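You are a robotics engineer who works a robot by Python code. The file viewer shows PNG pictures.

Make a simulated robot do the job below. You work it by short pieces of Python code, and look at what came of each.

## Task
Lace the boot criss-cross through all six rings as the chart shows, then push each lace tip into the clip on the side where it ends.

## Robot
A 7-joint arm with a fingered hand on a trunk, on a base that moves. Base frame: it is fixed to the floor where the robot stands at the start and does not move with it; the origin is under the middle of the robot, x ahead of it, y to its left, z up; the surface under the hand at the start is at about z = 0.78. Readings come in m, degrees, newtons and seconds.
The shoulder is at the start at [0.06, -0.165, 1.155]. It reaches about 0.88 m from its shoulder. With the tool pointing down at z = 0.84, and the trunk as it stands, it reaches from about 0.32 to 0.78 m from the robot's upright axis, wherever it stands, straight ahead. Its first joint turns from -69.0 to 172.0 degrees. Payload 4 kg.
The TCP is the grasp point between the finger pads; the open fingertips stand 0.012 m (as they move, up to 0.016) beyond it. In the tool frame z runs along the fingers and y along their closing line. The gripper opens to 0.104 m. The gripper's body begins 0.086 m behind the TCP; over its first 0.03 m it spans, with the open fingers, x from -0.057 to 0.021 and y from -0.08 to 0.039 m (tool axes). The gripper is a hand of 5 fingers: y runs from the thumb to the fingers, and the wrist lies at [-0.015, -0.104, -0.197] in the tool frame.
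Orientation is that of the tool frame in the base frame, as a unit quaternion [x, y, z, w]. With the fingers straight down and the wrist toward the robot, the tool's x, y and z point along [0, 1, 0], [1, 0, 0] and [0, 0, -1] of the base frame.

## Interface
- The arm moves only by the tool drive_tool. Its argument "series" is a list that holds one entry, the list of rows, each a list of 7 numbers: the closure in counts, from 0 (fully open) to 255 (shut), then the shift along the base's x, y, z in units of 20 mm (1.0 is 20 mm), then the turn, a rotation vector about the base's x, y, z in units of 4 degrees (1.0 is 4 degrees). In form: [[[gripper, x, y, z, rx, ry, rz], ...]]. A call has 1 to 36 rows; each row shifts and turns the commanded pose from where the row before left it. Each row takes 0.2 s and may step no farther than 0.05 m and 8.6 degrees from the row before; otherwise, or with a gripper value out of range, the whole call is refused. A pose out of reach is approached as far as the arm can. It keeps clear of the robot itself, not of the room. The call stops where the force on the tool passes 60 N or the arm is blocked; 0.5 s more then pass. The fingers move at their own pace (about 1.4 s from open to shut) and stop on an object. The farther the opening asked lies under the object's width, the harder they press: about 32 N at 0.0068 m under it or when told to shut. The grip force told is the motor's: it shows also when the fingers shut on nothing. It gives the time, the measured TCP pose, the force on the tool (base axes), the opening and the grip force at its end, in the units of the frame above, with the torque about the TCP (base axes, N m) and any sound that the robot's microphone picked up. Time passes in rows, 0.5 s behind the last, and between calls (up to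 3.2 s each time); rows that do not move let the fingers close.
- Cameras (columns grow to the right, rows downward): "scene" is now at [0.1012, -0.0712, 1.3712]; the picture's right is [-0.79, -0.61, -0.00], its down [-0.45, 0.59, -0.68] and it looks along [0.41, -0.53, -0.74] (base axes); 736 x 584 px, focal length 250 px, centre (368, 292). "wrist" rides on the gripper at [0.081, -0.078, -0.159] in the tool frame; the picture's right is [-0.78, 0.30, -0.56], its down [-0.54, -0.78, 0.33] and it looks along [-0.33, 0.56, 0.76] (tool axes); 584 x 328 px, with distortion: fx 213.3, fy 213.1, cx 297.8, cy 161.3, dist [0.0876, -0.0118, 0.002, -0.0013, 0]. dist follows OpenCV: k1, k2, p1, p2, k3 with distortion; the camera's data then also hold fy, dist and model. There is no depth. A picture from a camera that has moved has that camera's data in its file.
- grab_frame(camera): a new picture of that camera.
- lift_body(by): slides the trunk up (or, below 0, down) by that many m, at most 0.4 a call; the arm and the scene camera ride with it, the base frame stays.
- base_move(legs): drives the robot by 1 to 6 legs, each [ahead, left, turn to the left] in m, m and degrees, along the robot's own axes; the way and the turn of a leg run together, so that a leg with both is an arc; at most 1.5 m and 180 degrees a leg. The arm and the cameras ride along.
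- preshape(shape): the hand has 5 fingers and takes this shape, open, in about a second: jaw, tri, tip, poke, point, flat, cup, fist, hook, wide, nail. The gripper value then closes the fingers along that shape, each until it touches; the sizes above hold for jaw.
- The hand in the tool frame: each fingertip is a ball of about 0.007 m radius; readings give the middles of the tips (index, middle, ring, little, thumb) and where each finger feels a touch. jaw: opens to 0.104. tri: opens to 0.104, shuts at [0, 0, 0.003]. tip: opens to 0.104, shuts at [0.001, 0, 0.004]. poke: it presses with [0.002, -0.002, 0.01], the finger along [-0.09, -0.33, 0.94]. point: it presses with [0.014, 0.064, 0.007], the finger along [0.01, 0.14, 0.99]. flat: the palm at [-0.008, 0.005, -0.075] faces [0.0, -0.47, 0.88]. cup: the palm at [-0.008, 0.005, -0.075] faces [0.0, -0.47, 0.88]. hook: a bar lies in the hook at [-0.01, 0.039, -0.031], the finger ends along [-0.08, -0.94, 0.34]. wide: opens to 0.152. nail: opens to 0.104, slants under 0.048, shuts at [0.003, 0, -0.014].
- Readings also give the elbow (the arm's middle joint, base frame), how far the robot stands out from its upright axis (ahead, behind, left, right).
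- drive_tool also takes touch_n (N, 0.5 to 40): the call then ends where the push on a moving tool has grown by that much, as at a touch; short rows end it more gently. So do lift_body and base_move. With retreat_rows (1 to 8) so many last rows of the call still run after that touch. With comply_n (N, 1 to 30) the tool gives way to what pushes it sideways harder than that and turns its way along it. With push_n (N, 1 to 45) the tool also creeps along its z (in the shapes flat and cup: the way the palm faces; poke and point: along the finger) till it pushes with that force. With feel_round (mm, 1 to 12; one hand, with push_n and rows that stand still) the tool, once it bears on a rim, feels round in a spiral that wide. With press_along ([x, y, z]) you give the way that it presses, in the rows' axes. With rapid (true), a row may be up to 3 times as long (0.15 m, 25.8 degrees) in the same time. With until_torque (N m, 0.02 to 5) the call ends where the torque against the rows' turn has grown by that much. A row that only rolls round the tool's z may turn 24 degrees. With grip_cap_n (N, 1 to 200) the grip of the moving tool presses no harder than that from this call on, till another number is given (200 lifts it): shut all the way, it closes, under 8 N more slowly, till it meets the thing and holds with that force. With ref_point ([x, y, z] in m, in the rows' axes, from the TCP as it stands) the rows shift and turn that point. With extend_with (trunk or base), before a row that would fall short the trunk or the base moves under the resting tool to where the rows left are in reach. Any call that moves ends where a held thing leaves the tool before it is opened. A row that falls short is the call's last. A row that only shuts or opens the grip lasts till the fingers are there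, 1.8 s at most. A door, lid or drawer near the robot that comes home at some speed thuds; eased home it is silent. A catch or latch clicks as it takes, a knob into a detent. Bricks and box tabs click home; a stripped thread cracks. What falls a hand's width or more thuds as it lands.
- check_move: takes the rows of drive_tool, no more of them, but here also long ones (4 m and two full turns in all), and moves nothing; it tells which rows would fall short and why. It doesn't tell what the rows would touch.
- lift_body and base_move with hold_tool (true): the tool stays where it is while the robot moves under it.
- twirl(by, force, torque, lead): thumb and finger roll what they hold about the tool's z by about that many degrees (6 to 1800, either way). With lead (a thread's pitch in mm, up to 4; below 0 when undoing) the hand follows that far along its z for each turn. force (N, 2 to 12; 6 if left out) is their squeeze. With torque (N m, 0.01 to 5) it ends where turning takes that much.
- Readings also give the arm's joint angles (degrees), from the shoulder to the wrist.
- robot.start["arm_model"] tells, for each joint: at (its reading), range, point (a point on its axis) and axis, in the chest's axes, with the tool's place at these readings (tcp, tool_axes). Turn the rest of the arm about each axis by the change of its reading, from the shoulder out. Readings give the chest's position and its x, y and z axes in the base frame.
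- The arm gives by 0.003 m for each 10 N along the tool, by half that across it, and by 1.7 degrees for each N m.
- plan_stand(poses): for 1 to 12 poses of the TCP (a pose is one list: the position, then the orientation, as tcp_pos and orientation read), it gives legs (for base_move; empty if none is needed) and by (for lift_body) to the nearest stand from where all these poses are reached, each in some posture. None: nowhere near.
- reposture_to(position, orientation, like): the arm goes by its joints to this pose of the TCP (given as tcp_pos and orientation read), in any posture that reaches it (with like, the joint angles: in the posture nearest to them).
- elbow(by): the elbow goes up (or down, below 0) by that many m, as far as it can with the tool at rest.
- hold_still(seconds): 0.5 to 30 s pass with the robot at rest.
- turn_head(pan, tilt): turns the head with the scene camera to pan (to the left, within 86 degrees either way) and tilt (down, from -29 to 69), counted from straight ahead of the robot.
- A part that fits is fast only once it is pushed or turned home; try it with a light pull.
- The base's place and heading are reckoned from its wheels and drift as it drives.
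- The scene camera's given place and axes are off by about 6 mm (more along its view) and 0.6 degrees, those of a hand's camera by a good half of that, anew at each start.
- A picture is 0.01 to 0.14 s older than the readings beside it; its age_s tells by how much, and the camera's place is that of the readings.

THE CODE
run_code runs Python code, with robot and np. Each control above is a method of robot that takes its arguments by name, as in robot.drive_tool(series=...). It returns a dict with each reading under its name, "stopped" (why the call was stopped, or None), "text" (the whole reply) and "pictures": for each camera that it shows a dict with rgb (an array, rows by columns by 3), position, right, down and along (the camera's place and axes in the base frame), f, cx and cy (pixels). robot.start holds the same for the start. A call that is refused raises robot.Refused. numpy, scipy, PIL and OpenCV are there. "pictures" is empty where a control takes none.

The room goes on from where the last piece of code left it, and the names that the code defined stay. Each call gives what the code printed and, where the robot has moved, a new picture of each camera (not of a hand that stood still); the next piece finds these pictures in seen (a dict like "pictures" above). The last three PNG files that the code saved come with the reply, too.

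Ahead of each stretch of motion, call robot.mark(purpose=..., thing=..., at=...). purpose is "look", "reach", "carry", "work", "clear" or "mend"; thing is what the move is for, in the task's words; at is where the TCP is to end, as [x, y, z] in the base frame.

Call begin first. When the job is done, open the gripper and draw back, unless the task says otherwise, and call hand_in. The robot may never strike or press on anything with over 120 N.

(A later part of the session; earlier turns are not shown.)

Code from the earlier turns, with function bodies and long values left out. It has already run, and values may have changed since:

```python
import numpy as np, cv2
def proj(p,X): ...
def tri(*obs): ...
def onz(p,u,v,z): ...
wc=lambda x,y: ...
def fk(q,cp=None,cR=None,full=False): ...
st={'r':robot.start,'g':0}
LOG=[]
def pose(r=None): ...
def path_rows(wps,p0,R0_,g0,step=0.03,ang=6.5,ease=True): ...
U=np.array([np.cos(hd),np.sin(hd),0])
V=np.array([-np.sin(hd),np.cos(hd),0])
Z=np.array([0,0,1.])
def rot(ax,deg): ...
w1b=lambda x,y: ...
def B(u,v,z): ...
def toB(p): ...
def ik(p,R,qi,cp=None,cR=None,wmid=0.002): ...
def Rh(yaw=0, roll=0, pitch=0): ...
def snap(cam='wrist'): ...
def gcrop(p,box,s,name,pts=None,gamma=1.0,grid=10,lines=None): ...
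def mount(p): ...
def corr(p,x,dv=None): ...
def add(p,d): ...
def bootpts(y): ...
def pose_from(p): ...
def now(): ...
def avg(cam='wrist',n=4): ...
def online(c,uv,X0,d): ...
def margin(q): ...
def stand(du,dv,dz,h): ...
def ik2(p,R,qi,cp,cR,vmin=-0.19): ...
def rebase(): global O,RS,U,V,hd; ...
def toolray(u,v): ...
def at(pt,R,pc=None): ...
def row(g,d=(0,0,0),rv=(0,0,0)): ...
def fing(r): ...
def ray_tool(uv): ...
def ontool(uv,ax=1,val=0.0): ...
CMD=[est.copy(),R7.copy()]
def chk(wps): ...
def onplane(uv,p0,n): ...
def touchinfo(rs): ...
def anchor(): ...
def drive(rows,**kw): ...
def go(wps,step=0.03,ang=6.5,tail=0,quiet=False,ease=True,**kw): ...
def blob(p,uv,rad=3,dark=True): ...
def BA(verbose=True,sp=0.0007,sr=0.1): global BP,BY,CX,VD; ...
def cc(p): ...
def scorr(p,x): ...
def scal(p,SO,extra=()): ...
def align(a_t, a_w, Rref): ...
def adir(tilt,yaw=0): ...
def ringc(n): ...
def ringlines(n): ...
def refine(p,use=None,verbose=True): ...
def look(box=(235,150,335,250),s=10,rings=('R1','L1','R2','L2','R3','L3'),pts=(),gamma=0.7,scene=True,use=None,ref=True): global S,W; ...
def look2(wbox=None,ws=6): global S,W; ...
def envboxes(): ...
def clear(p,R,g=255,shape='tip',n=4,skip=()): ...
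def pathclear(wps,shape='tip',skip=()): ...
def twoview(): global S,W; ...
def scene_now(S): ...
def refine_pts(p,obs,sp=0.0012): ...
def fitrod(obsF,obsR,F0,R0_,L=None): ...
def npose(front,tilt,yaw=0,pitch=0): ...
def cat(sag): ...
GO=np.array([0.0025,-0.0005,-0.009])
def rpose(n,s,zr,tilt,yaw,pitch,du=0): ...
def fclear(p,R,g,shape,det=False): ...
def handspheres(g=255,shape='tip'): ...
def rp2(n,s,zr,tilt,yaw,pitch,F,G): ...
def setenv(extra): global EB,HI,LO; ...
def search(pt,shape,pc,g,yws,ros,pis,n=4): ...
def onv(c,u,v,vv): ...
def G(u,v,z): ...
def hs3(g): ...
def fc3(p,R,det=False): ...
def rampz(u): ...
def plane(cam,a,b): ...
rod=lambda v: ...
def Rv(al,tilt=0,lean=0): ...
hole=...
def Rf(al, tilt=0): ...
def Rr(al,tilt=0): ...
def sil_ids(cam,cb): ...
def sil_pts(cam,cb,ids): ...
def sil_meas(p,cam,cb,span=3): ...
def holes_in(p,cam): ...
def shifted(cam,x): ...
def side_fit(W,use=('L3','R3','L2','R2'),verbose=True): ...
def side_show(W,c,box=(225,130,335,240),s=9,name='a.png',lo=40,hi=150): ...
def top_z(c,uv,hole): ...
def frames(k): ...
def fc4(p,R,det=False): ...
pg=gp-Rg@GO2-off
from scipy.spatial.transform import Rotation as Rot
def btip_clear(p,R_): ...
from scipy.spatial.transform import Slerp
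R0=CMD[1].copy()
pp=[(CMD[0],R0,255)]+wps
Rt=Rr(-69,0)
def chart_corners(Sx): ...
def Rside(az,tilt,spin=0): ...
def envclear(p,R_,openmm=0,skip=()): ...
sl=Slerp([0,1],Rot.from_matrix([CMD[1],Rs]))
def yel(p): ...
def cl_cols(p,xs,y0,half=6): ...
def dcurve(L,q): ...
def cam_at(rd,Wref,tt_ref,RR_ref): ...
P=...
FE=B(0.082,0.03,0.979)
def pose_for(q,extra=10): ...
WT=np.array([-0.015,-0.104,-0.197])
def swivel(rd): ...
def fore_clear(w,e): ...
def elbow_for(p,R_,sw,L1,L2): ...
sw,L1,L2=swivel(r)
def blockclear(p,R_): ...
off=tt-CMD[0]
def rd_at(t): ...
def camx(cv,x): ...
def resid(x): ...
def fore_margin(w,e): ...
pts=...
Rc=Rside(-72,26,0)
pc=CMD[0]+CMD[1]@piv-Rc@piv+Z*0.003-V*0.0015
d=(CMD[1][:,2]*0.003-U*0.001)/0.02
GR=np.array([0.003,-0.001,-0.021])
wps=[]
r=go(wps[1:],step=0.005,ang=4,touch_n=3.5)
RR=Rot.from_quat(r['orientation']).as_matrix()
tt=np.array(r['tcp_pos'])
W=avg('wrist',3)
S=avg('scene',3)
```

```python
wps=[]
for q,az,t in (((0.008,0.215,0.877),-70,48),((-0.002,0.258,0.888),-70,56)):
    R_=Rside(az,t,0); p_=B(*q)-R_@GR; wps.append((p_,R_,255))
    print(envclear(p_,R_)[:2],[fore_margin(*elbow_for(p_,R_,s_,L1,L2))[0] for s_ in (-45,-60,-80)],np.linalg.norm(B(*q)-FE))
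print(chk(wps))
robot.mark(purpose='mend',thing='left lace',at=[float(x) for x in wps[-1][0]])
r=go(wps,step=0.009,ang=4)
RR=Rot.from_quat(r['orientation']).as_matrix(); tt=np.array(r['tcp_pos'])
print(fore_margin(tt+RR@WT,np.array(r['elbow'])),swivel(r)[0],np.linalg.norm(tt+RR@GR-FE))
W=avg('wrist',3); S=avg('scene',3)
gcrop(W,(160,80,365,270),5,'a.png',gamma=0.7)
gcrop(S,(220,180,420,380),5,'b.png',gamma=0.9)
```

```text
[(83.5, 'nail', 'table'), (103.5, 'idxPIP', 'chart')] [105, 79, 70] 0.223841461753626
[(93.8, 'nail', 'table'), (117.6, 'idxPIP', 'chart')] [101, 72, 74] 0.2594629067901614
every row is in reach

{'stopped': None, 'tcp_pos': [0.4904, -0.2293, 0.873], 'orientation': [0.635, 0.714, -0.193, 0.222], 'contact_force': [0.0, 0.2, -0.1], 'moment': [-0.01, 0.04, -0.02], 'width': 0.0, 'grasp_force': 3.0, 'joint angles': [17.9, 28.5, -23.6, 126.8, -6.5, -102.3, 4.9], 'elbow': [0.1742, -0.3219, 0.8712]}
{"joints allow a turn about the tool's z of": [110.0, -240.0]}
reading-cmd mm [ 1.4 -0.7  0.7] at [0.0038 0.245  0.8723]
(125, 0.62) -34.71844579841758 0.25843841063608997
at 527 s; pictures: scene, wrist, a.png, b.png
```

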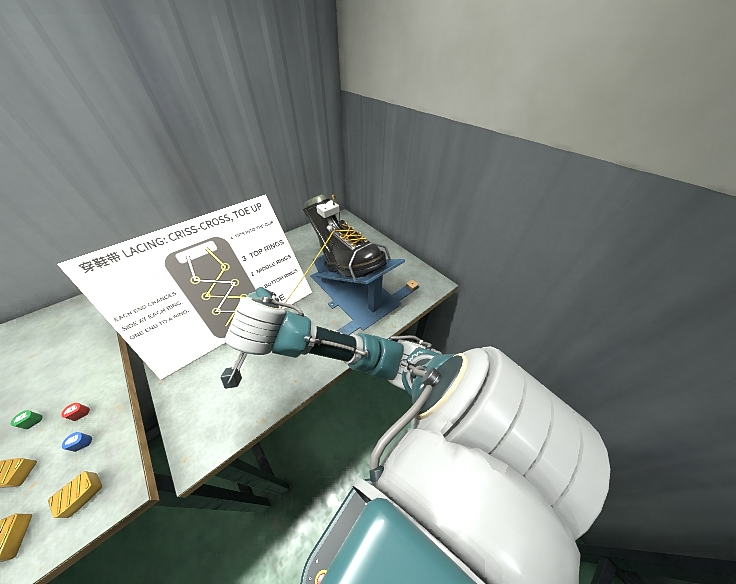

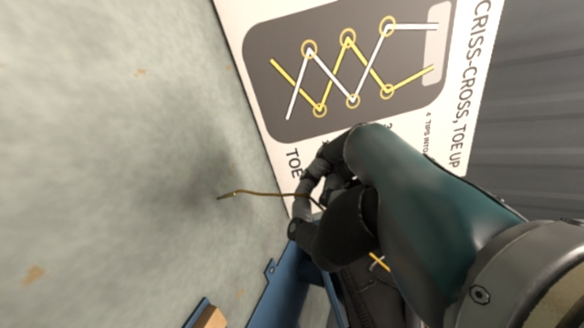

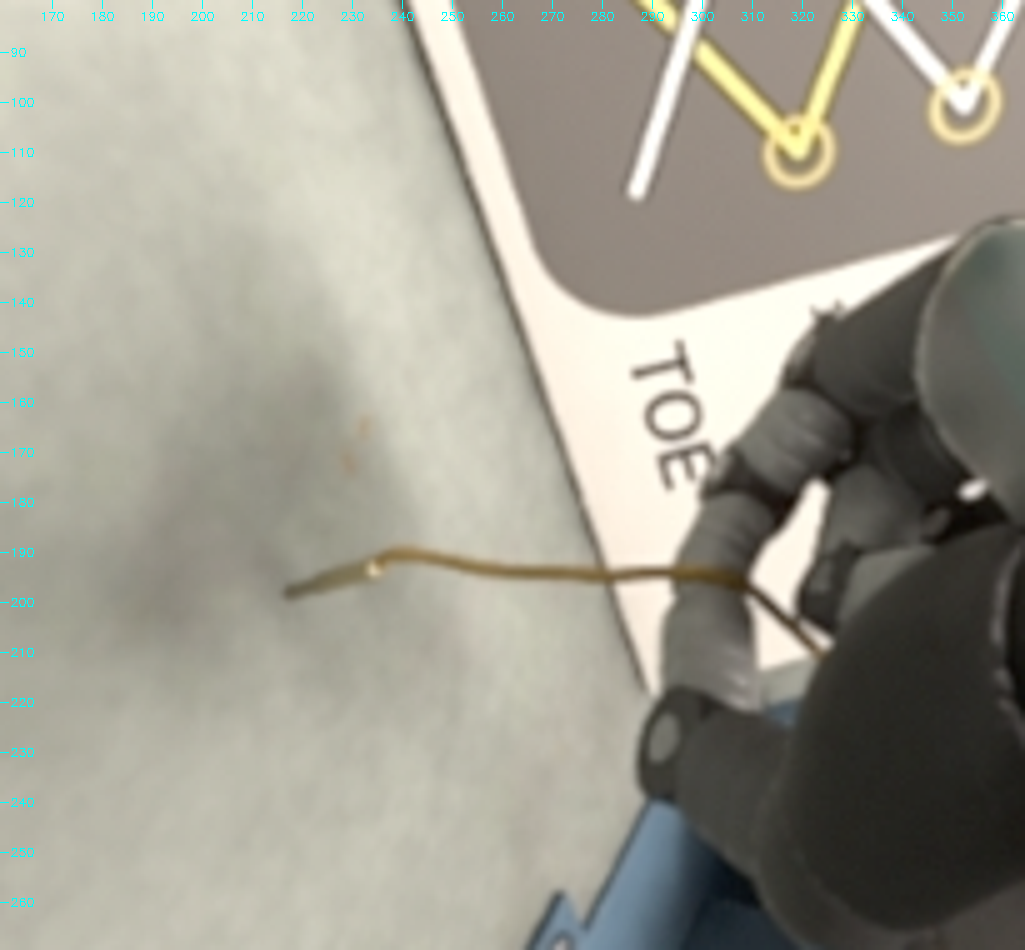

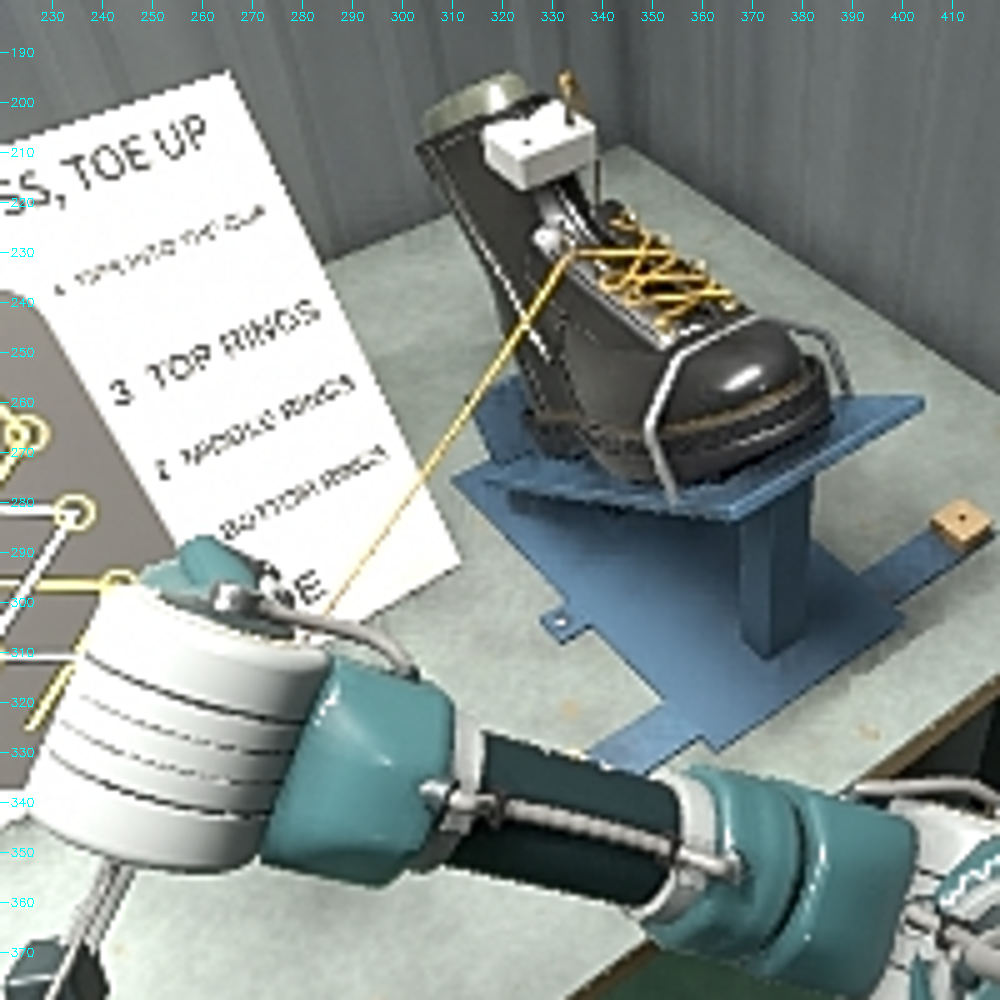

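```python
for z in (0.782,0.79,0.80,0.81): print(z,np.round(toB(onz(W,217,198,z)),4),np.round(toB(onz(W,236,192,z)),4))
print(toB(tt+RR@GR))
print([ (s_,fore_margin(*elbow_for(CMD[0],CMD[1],s_,L1,L2))[0],np.round(elbow_for(CMD[0],CMD[1],s_,L1,L2)[1][2],3)) for s_ in (-35,-50,-65,-80,-90,-100)])
robot.mark(purpose='mend',thing='left lace',at=[float(x) for x in CMD[0]])
r=robot.elbow(by=0.18); st['r']=r; LOG.append(r)
print(r['text'])
RR=Rot.from_quat(r['orientation']).as_matrix(); tt=np.array(r['tcp_pos'])
print(fore_margin(tt+RR@WT,np.array(r['elbow'])),swivel(r)[0],tt-CMD[0])
W=avg('wrist',3); S=avg('scene',4)
gcrop(W,(190,140,330,240),7,'a.png',gamma=0.8)
gcrop(S,(220,240,380,380),6,'b.png',gamma=0.9)
```

```text
0.782 [0.0012 0.242  0.782 ] [0.0266 0.2293 0.782 ]
0.79 [-0.0043  0.2477  0.79  ] [0.02   0.2356 0.79  ]
0.8 [-0.0111  0.2547  0.8   ] [0.0117 0.2433 0.8   ]
0.81 [-0.018   0.2618  0.81  ] [0.0034 0.2511 0.81  ]
[-0.0004  0.2577  0.8887]
[(-35, 126, np.float64(0.876)), (-50, 90, np.float64(0.923)), (-65, 67, np.float64(0.981)), (-80, 74, np.float64(1.048)), (-90, 93, np.float64(1.094)), (-100, 115, np.float64(1.141))]
time_s: 528.8
tcp_pos: [0.4906, -0.2295, 0.8733]
orientation: [0.635, 0.714, -0.194, 0.222]
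contact_force: [0.6, 0.4, -0.9]
moment: [0.01, 0.02, -0.01]
width: 0.0
grasp_force: 2.9
shape: nail
fingertips: [[0.0044, 0.0038, -0.0129], [-0.0077, -0.0029, -0.0531], [-0.0246, -0.0061, -0.0607], [-0.0374, -0.0075, -0.0669], [0.0027, -0.006, -0.0135]]
joint angles: [60.5, 55.6, -78.3, 126.8, 20.5, -96.8, 48.3]
elbow: [0.2427, -0.4345, 1.0563]
trunk travel left (down, up): [-0.649, 0.261]
robot x, y, heading: [-0.0025, 0.0019, -0.3]
stands out: [0.536, 0.24, 0.24, 0.506]
chest position: [0.0024, -0.0034, 1.1557]
chest axes: [[1.0, 0.0, -0.0021], [0.0, 1.0, 0.0028], [0.0021, -0.0028, 1.0]]
head pan, tilt: [-52.4, 47.3]
(76, 0.73) -81.9161223241862 [ 0.0016 -0.0009  0.001 ]
at 529 s; pictures: scene, wrist, a.png, b.png
```

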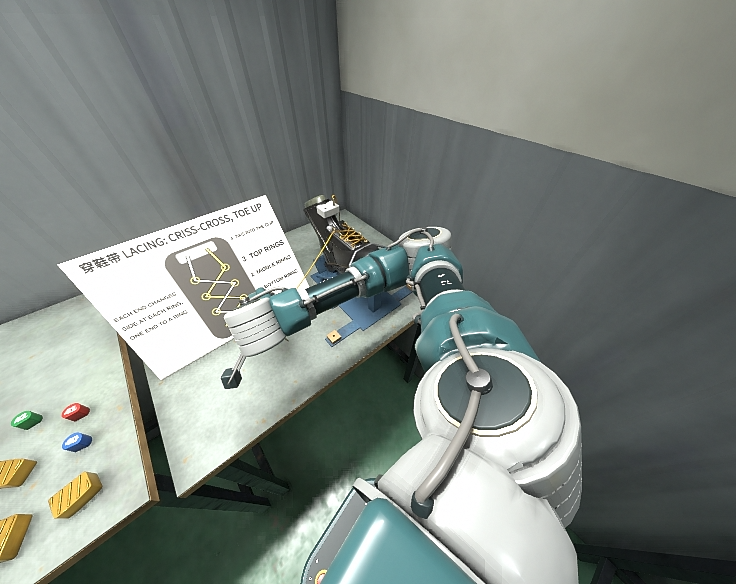

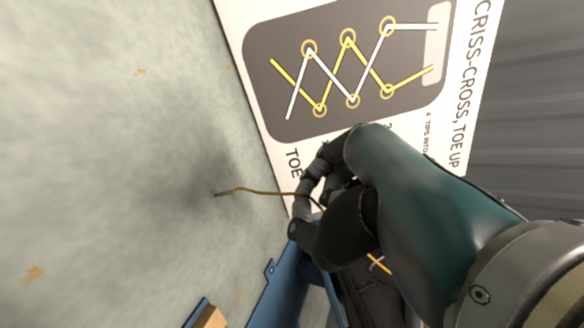

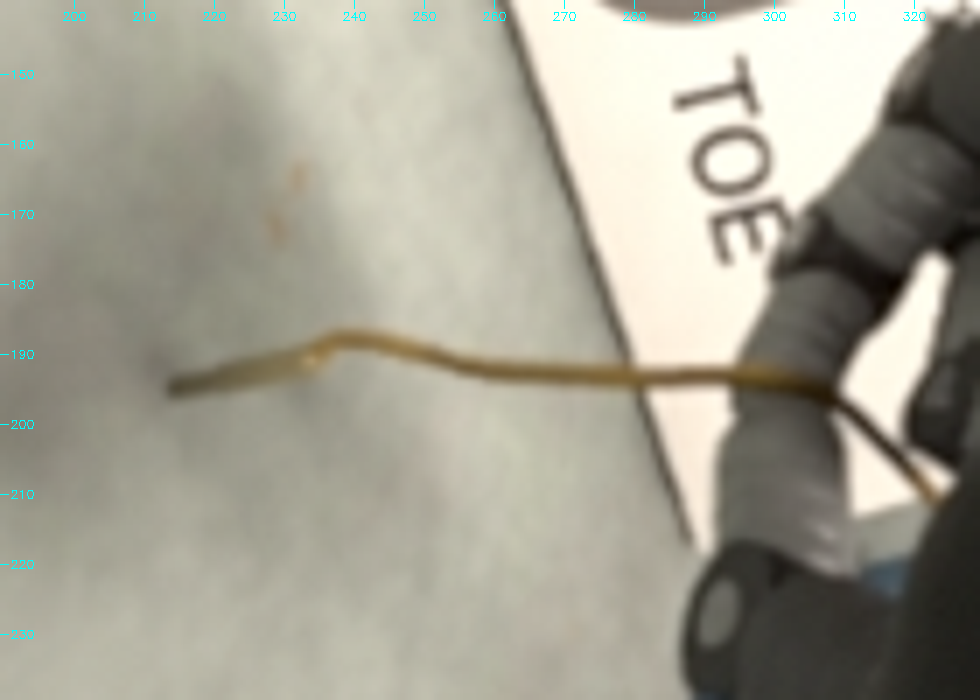

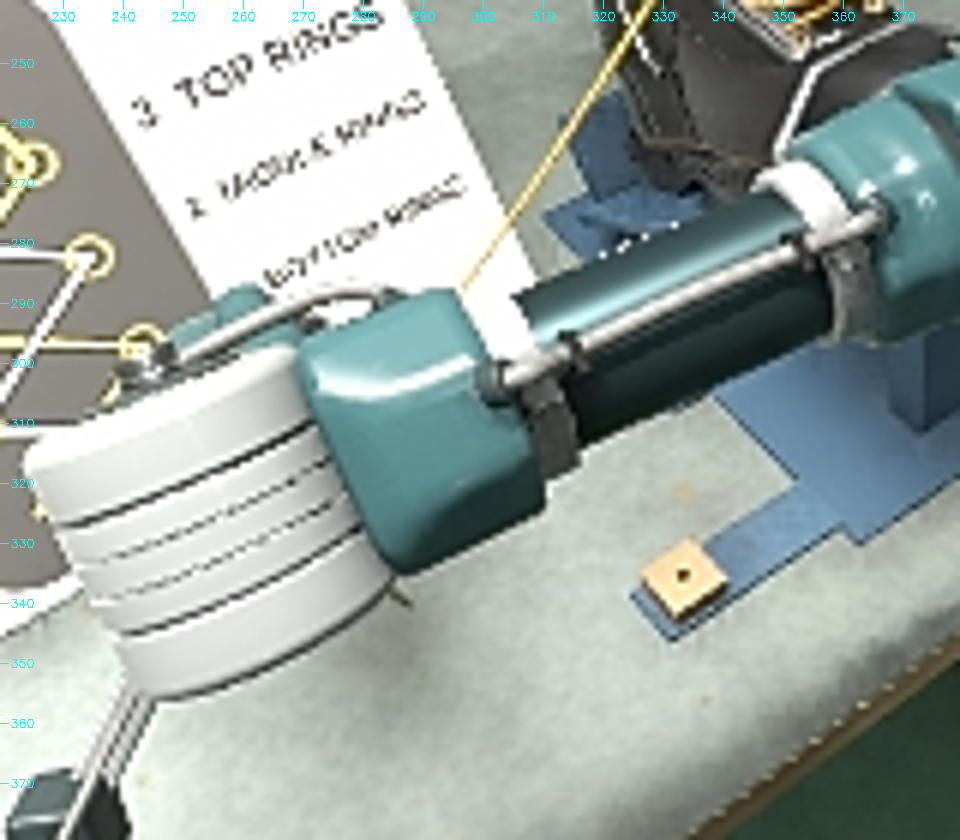

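```python
print(toB(tri((scene_now(S),287.5,340),(W,214,195))[0]))
wps=[]
for q,az,t in (((0.0,0.212,0.862),-72,58),((0.006,0.152,0.826),-74,60)):
    R_=Rside(az,t,0); p_=B(*q)-R_@GR; wps.append((p_,R_,255))
    print(envclear(p_,R_)[:2],[fore_margin(*elbow_for(p_,R_,s_,L1,L2))[0] for s_ in (-70,-80,-90,-100)],blockclear(p_,R_))
R_=Rside(-90,90,0); p_=B(0.0,0.225,0.782)-R_@GO
print('pickup',[fore_margin(*elbow_for(p_,R_,s_,L1,L2))[0] for s_ in (-70,-80,-90,-100)])
R_=Rside(-70,90,0); p_=B(0.0,0.225,0.782)-R_@GO
print('pickup',[fore_margin(*elbow_for(p_,R_,s_,L1,L2))[0] for s_ in (-70,-80,-90,-100)])
print(chk(wps))
```

```text
scene shift [-0.1282 -0.8678]
[-0.0009  0.2474  0.7819]
[(67.7, 'nail', 'table'), (103.0, 'idxPIP', 'chart')] [73, 73, 82, 97] 211
[(31.6, 'nail', 'table'), (60.1, 'lDIP', 'plate')] [67, 65, 65, 67] 148
pickup [68, 62, 60, 63]
pickup [42, 39, 39, 40]
every row is in reach
at 529 s; pictures: scene, wrist
```

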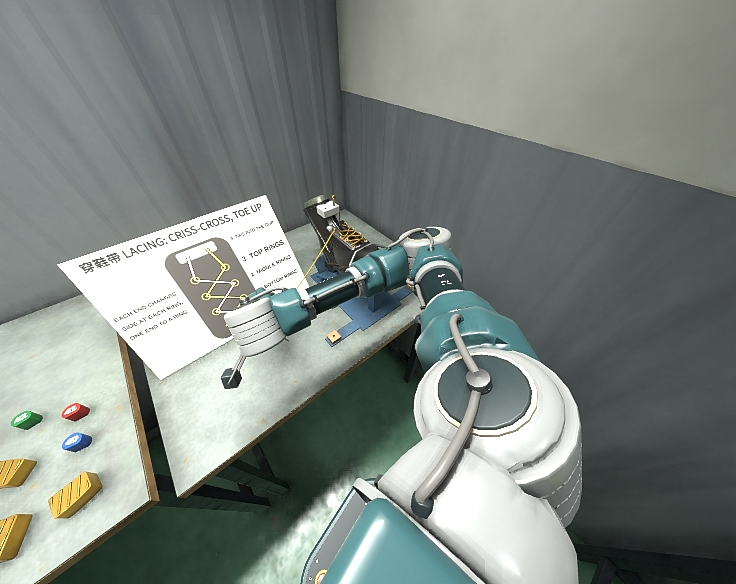

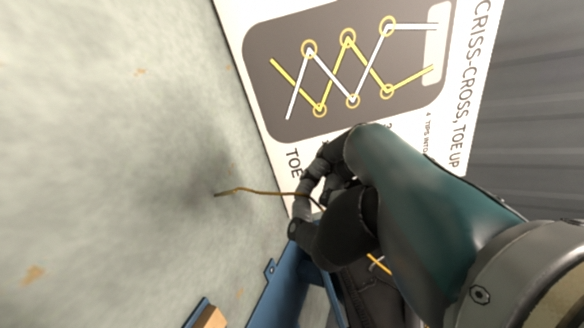

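```python
wps=[]
for q,az,t in (((-0.004,0.208,0.864),-74,58),((-0.006,0.150,0.826),-78,60)):
    R_=Rside(az,t,0); p_=B(*q)-R_@GR; wps.append((p_,R_,255))
    print(envclear(p_,R_)[:2],[fore_margin(*elbow_for(p_,R_,s_,L1,L2))[0] for s_ in (-70,-80,-90,-100)],blockclear(p_,R_))
robot.mark(purpose='mend',thing='left lace tip',at=[float(x) for x in wps[-1][0]])
r=go(wps,step=0.013,ang=4)
RR=Rot.from_quat(r['orientation']).as_matrix(); tt=np.array(r['tcp_pos'])
print(fore_margin(tt+RR@WT,np.array(r['elbow'])),swivel(r)[0])
W=avg('wrist',3); S=avg('scene',3)
gcrop(W,(100,40,340,240),4,'a.png',gamma=0.8,grid=20)
gcrop(S,(220,200,400,380),5,'b.png',gamma=0.9)
```

```text
[(69.7, 'nail', 'table'), (106.9, 'idxPIP', 'chart')] [74, 75, 84, 99] 213
[(31.6, 'nail', 'table'), (57.8, 'lPIP', 'plate')] [75, 72, 72, 74] 153
{'stopped': None, 'tcp_pos': [0.4598, -0.3346, 0.8128], 'orientation': [0.69, 0.676, -0.186, 0.182], 'contact_force': [-0.5, -0.8, -0.4], 'moment': [-0.03, -0.02, 0.02], 'width': 0.0, 'grasp_force': 3.3, 'joint angles': [50.0, 71.5, -77.6, 123.6, 17.5, -79.5, 55.5], 'elbow': [0.1591, -0.4812, 1.0766]}
{"joints allow a turn about the tool's z of": [50.0, -230.0]}
reading-cmd mm [ 0.3 -2.4  3.5] at [-0.0023  0.1374  0.8093]
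(72, 0.2) -92.76048121596997
at 533 s; pictures: scene, wrist, a.png, b.png
```

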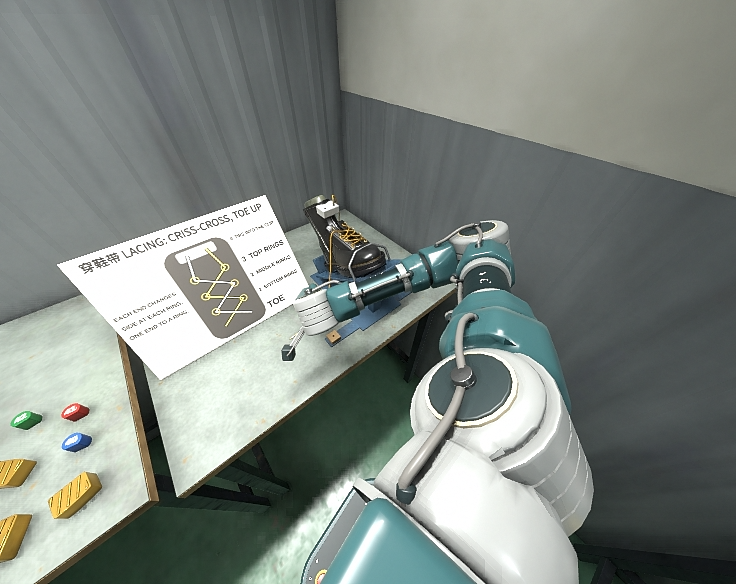

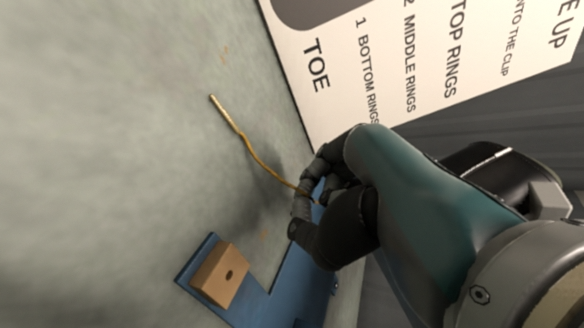

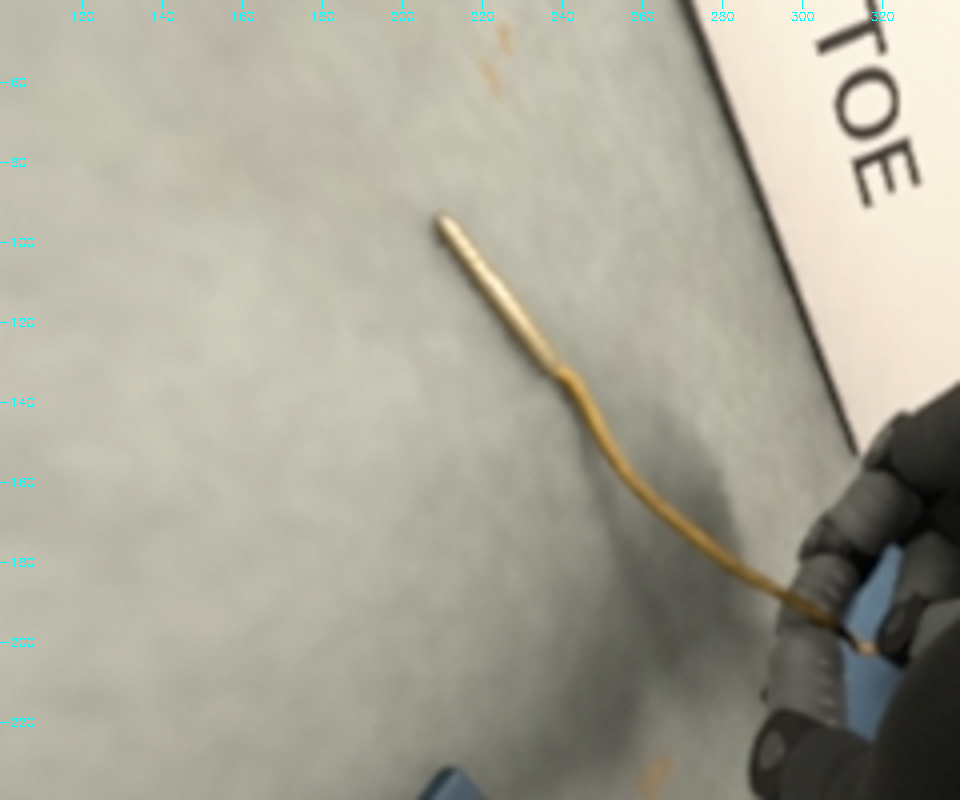

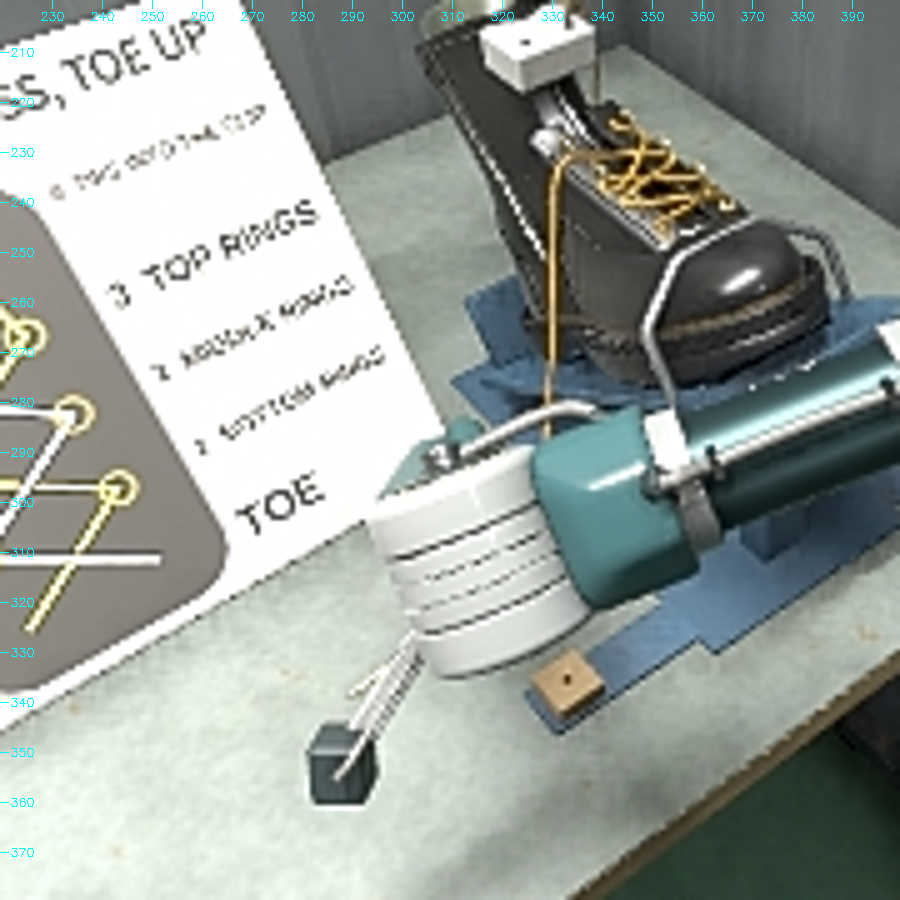

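```python
Ft=onz(W,209.5,94.0,0.782); Rr_=onz(W,239,131.5,0.782)
print(toB(Ft),toB(Rr_),np.linalg.norm(Ft-Rr_))
dR=(Ft-Rr_)/np.linalg.norm(Ft-Rr_)
azr=np.degrees(np.arctan2(-(dR@V),-(dR@U))); print(azr)
Rv=Rside(azr,90,0); print(Rv[:,0],dR)
gp=Ft-dR*0.020
p_h=gp-Rv@GO+Z*0.022
Rm=Rside((azr-78)/2,72,0)
p_m=B(-0.004,0.175,0.842)-Rm@GR
wps=[(CMD[0]+Z*0.004,CMD[1],222),(p_m,Rm,224),(p_h,Rv,227)]
for p_,R_,g_ in wps+[(gp-Rv@GO,Rv,0)]: print(envclear(p_,R_,8)[:2],[fore_margin(*elbow_for(p_,R_,s_,L1,L2))[0] for s_ in (-70,-80,-90,-100)])
print(chk(wps))
robot.mark(purpose='reach',thing='left lace tip',at=[float(x) for x in p_h])
r=drive([[222,0,0,0,0,0,0]])
r=go(wps[1:],step=0.014,ang=5)
RR=Rot.from_quat(r['orientation']).as_matrix(); tt=np.array(r['tcp_pos'])
print(fore_margin(tt+RR@WT,np.array(r['elbow'])),swivel(r)[0])
W=avg('wrist',4)
gcrop(W,(225,150,345,250),8,'a.png',gamma=0.8,pts=[proj(W,p) for p in (Ft,Rr_,gp)])
```

```text
[-0.0002  0.2404  0.782 ] [0.0059 0.2065 0.782 ] 0.0345074463237842
-79.7015745600388
[ 0.0408  0.9992 -0.    ] [0.0408 0.9992 0.    ]
[(35.6, 'nail', 'table'), (57.7, 'lPIP', 'plate')] [75, 73, 73, 75]
[(47.2, 'nail', 'table'), (73.0, 'lPIP', 'plate')] [72, 73, 75, 79]
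[(21.8, 'nail', 'table'), (75.3, 'wrist', 'plate')] [55, 54, 55, 59]
[(-0.2, 'nail', 'table'), (66.7, 'idxPIP', 'chart')] [52, 49, 48, 50]
every row is in reach

{'stopped': None, 'tcp_pos': [0.4829, -0.2565, 0.7981], 'orientation': [0.725, 0.689, -0.001, -0.003], 'contact_force': [0.3, 0.5, 0.4], 'moment': [0.01, 0.02, -0.02], 'width': 0.0128, 'grasp_force': 0.0, 'joint angles': [49.5, 71.8, -74.0, 119.1, 34.1, -56.3, 65.2], 'elbow': [0.1577, -0.4838, 1.0783]}
{"joints allow a turn about the tool's z of": [120.0, -210.0]}
reading-cmd mm [-0.7 -1.9  3.1] at [0.0043 0.2184 0.795 ]
(56, 0.2) -92.29279649681335
at 539 s; pictures: scene, wrist, a.png
```

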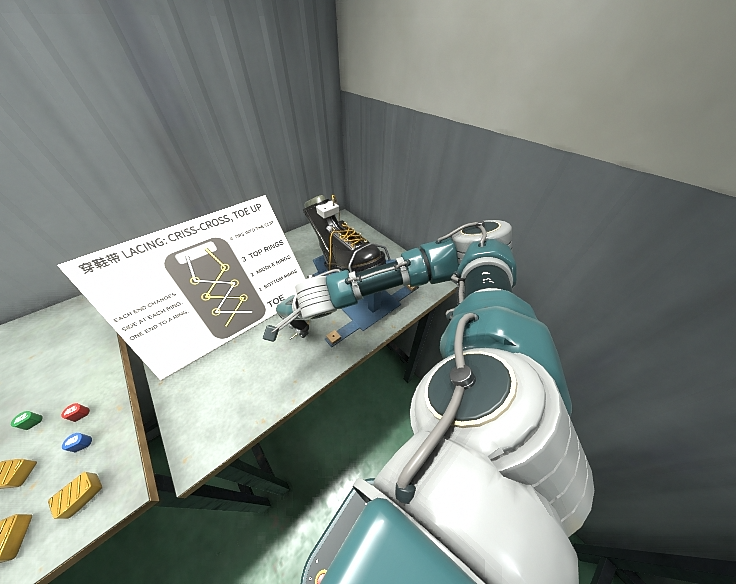

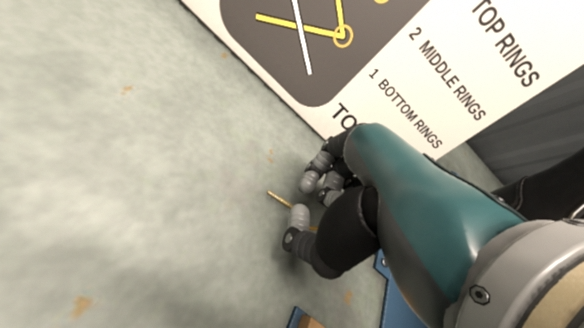

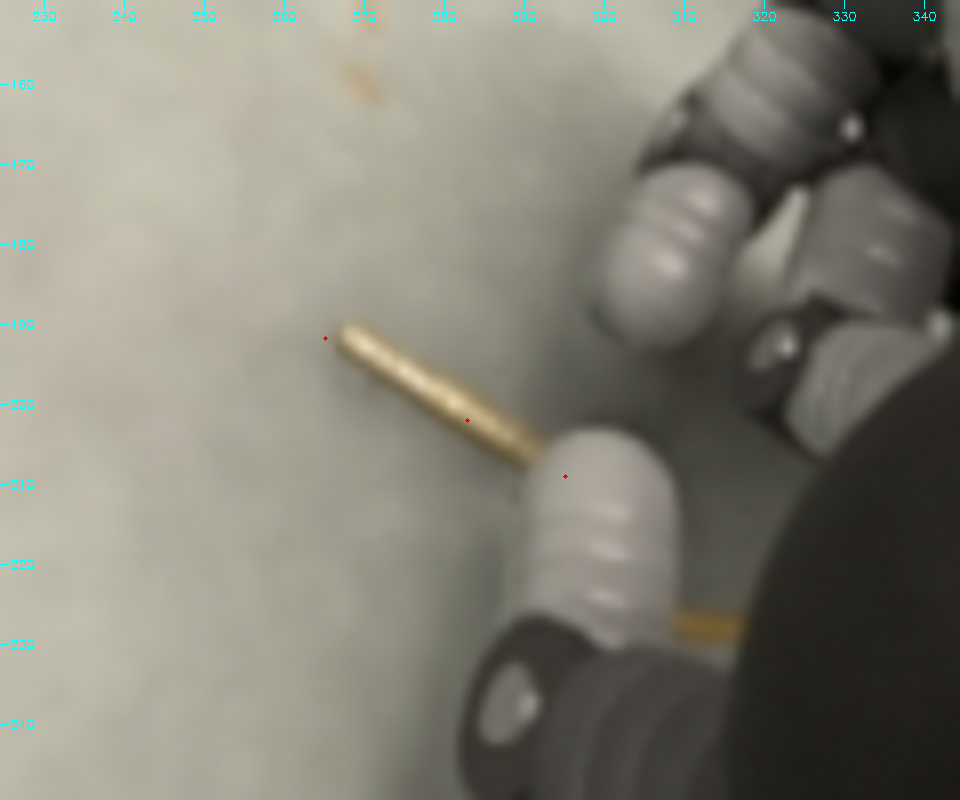

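```python
Ft2=onz(W,266.9,190.4,0.782); Pm=onz(W,290,204.8,0.782)
print(toB(Ft2),toB(Pm),toB(tri((cam_at(rd_at(532.5) if False else [l for l in LOG if 532<l['time_s']<534][0],W,tt,RR),209.5,94),(W,266.9,190.4))[0]))
dR=(Pm-Ft2); dR=-dR/np.linalg.norm(dR)
azr=np.degrees(np.arctan2(-(dR@V),-(dR@U))); print(azr, RR.T@dR)
gp=Ft2-dR*0.0195
off=tt-CMD[0]
Rv=CMD[1].copy()
pg=gp-Rv@GO-off*np.array([0.7,0.7,0.5])
print('move',pg-CMD[0])
robot.mark(purpose='reach',thing='left lace tip',at=[float(x) for x in pg])
r=go([(pg+Z*0.006,Rv,227)],step=0.008,ang=4,quiet=True)
RR=Rot.from_quat(r['orientation']).as_matrix(); tt=np.array(r['tcp_pos'])
W=avg('wrist',3)
print('rod in tool',RR.T@(gp-tt), tt-CMD[0])
gcrop(W,(245,160,335,235),10,'a.png',gamma=0.8,pts=[proj(W,p) for p in (Ft2,gp,Ft2-dR*0.034)])
```

```text
Traceback (most recent call last):
  File "code317", line 2, in <module>
    print(toB(Ft2),toB(Pm),toB(tri((cam_at(rd_at(532.5) if False else [l for l in LOG if 532<l['time_s']<534][0],W,tt,RR),209.5,94),(W,266.9,190.4))[0]))
                                                                      ~~~~~~~~~~~~~~~~~~~~~~~~~~~~~~~~~~~~~~~^^^
IndexError: list index out of range
at 539 s; pictures: none, as the robot has not moved
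```

```python
print(toB(Ft2),toB(Pm))
dR=(Pm-Ft2); dR=-dR/np.linalg.norm(dR)
azr=np.degrees(np.arctan2(-(dR@V),-(dR@U))); print(azr, RR.T@dR)
gp=Ft2-dR*0.0195
off=tt-CMD[0]
Rv=CMD[1].copy()
pg=gp-Rv@GO-off*np.array([0.7,0.7,0.5])
print('move',pg-CMD[0])
robot.mark(purpose='reach',thing='left lace tip',at=[float(x) for x in pg])
r=go([(pg+Z*0.007,Rv,227)],step=0.008,ang=4,quiet=True)
RR=Rot.from_quat(r['orientation']).as_matrix(); tt=np.array(r['tcp_pos'])
W=avg('wrist',3)
print('rod in tool',RR.T@(gp-tt), tt-CMD[0], r['fingertips'])
gcrop(W,(245,160,335,235),10,'a.png',gamma=0.8,pts=[proj(W,p) for p in (Ft2,gp,Ft2-dR*0.034)])
```

```text
[0.0019 0.2397 0.782 ] [0.0058 0.2132 0.782 ]
-81.57414203187247 [0.9997 0.0226 0.0026]
move [ 0.0018  0.0007 -0.0236]
rod in tool [ 0.0042 -0.0011 -0.0029] [-0.0001 -0.003   0.0007] [[0.0024, 0.0138, -0.0132], [-0.0092, -0.0044, -0.0467], [-0.0248, -0.0066, -0.0548], [-0.0359, -0.0077, -0.0617], [0.0013, -0.0144, -0.0143]]
at 540 s; pictures: scene, wrist, a.png
```

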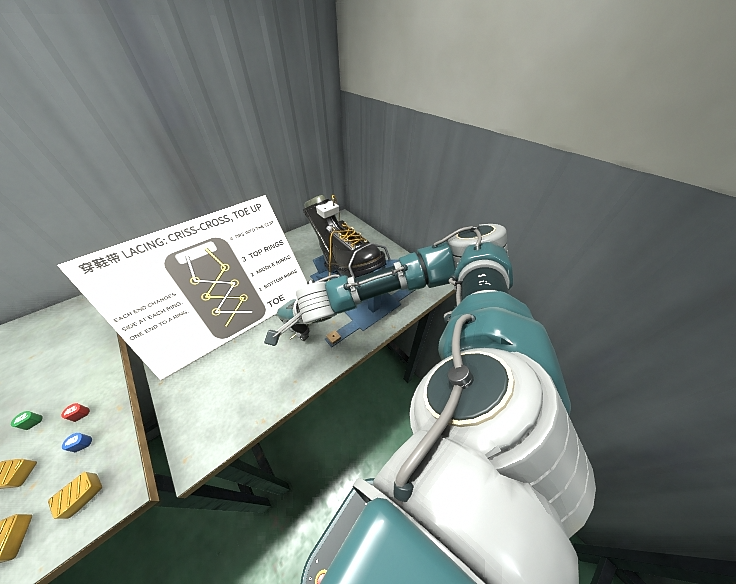

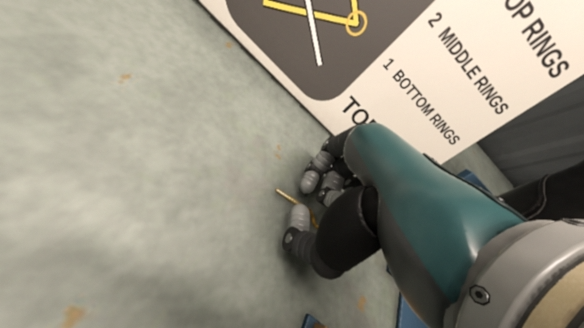

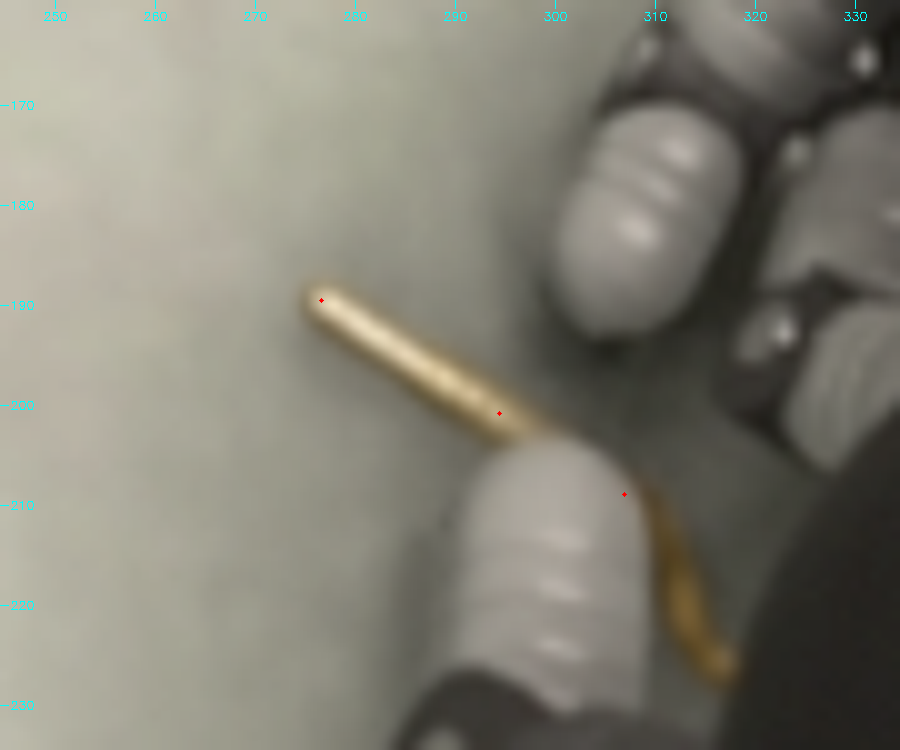

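```python
robot.mark(purpose='reach',thing='left lace tip',at=[float(x) for x in CMD[0]-Z*0.008])
r=drive([[227,0,0.01,-0.1,0,0,0]]*3+[[227,0,0,-0.06,0,0,0]]*5,touch_n=2.5)
print(r['stopped'],r['tcp_pos'],r['contact_force'],r.get('touch'))
if r['stopped']:
    r=drive([[255,0,0,0,0,0,0]]*3,push_n=3,grip_cap_n=5)
    ft=np.array(r['fingertips']); print(r['tcp_pos'],r['contact_force'],r['grasp_force'],r.get('touch'),'gap',np.linalg.norm(ft[0]-ft[4]))
    if r.get('touch') and r['touch'][0] is not None and r['touch'][4] is not None:
        robot.mark(purpose='carry',thing='left lace tip',at=[float(x) for x in CMD[0]+Z*0.034])
        r=drive([[255,0,0,0.25,0,0,0],[255,0,0,0.4,0,0,0],[255,0,-0.05,0.4,0,0,0],[255,0,-0.1,0.4,0,0,0],[255,0,-0.1,0.25,0,0,0]])
        ft=np.array(r['fingertips']); print(r['tcp_pos'],r['contact_force'],r['grasp_force'],r.get('touch'),'gap',np.linalg.norm(ft[0]-ft[4]))
W=avg('wrist',4)
gcrop(W,(255,165,335,235),12,'a.png',gamma=0.8,grid=5)
```

```text
stopped in row 7: the force on the tool changed by as much as was asked; the commanded pose now lies on the row's line, as far along as the tool got [0.4888, -0.2556, 0.7735] [0.1, 0.8, 0.7] [[0.0064, 0.012, -0.006], None, None, None, None]
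[0.4892, -0.2548, 0.774] [0.7, -0.8, 2.5] 5.0 [[0.0041, 0.0029, -0.0084], None, None, None, [0.0016, -0.0042, -0.0102]] gap 0.016051791177311023
[0.4881, -0.2616, 0.8064] [-0.2, 0.2, -0.2] 4.6 [[0.001, 0.0003, -0.0091], None, None, None, [0.0004, -0.0036, -0.0089]] gap 0.015474172029546525
at 544 s; pictures: scene, wrist, a.png
```

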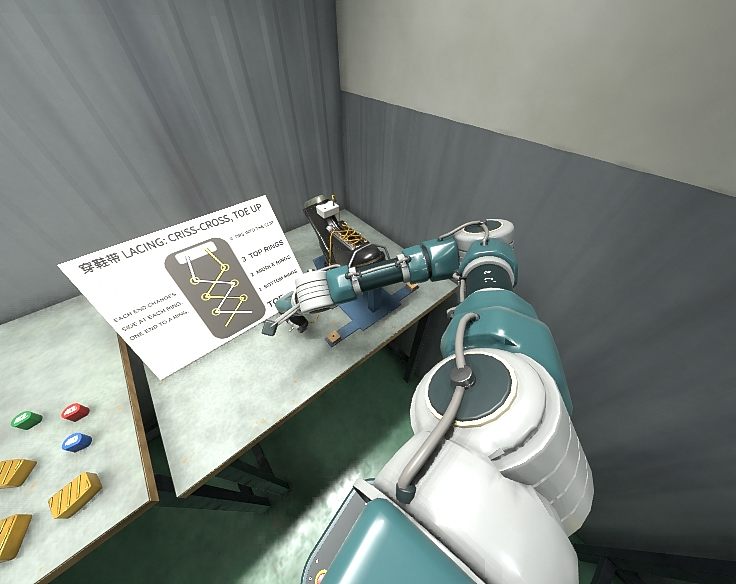

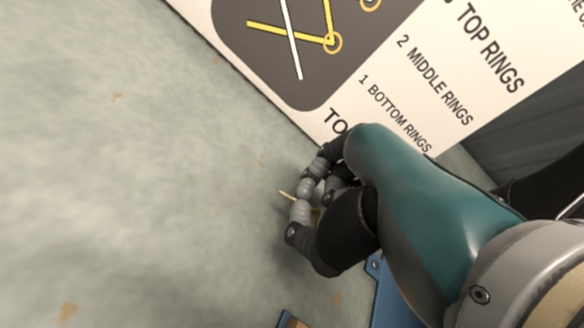

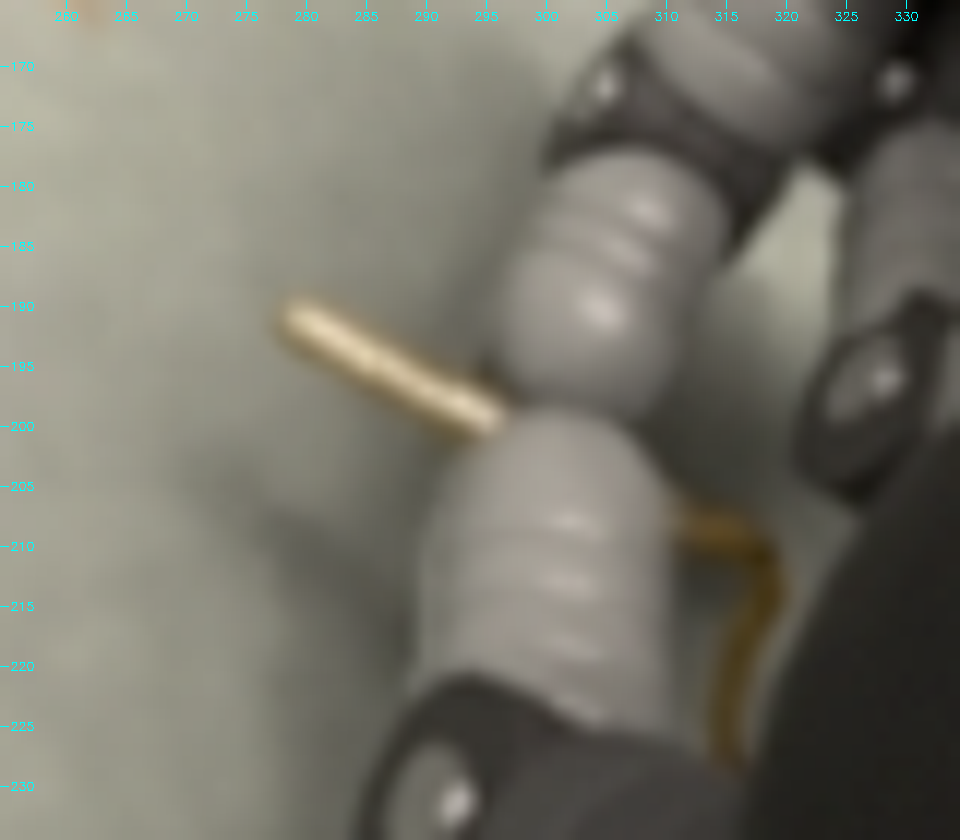

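```python
def rodline(W,x0=281,x1=294,guess=((278.3,190.2),(295,199.3))):
    Y=W['rgb'].astype(float); Y=np.clip(Y[...,0]-Y[...,2]-28,0,None)+0*Y[...,0]
    out=[]
    for x in range(x0,x1):
        yc=np.interp(x,[guess[0][0],guess[1][0]],[guess[0][1],guess[1][1]]); ys=np.arange(int(yc-4),int(yc+5)); w=Y[ys,x]
        out.append((x,(w*ys).sum()/w.sum()))
    out=np.array(out); return np.polyfit(out[:,0],out[:,1],1)
k=rodline(W); print(k,np.polyval(k,278.3),np.polyval(k,300))
FN=ontool((278.0,np.polyval(k,278.0)),2,-0.0082); GN=ontool((299.5,np.polyval(k,299.5)),2,-0.009)
print(FN,GN,np.linalg.norm(FN-GN),(FN-GN)/np.linalg.norm(FN-GN))
Rt=Rr(-74,0); print([np.round([Rt[:,i]@U,Rt[:,i]@V,Rt[2,i]],3) for i in range(3)])
R0=CMD[1].copy(); sl=Slerp([0,1],Rot.from_matrix([R0,Rt]))
print(toB(CMD[0]+R0@GN))
hole=toB(BP['clipL']); print(hole)
P=[(0.08,(0.012,0.205,0.885)),(0.3,(0.03,0.165,0.985)),(0.55,(0.06,0.11,1.05)),(0.82,(0.095,0.055,1.072))]
wps=[(B(*q)-sl(s).as_matrix()@GN,sl(s).as_matrix(),255) for s,q in P]
wps.append((B(hole[0]-0.002,hole[1]+0.005,hole[2]+0.016)-Rt@FN,Rt,255))
wps.append((B(hole[0],hole[1],hole[2]+0.008)-Rt@FN,Rt,255))
pp=[(CMD[0],R0,255)]+wps
for a,b in zip(pp[:-1],pp[1:]):
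    s2=Slerp([0,1],Rot.from_matrix([a[1],b[1]]))
    for t in (0.5,1):
        p_=a[0]+(b[0]-a[0])*t; R_=s2(t).as_matrix()
        print(envclear(p_,R_)[:1],fc4(p_,R_,True)[:1],btip_clear(p_,R_)[0],[fore_margin(*elbow_for(p_,R_,s_,L1,L2))[0] for s_ in (-70,-80,-90,-100)])
print(chk(wps))
p_=B(hole[0],hole[1],hole[2]-0.014)-Rt@FN; print('seated',fc4(p_,Rt,True),btip_clear(p_,Rt))
```

```text
[ 0.5354 41.6381] 190.64550415422167 202.26412138547403
[ 0.0236 -0.0027 -0.0082] [ 0.0019 -0.0019 -0.009 ] 0.021739532005023265 [ 0.9987 -0.0356  0.0368]
Traceback (most recent call last):
  File "code320", line 11, in <module>
    Rt=Rr(-74,0); print([np.round([Rt[:,i]@U,Rt[:,i]@V,Rt[2,i]],3) for i in range(3)])
  File "code221", line 4, in Rr
    return align(FN-GN,-np.cos(np.radians(tilt))*Z-np.sin(np.radians(tilt))*h,Rf(al,tilt+10))
                                                                              ~~^^^^^^^^^^^^
  File "code217", line 3, in Rf
    return Rv(al,-tilt)
TypeError: 'numpy.ndarray' object is not callable
at 544 s; pictures: none, as the robot has not moved
```

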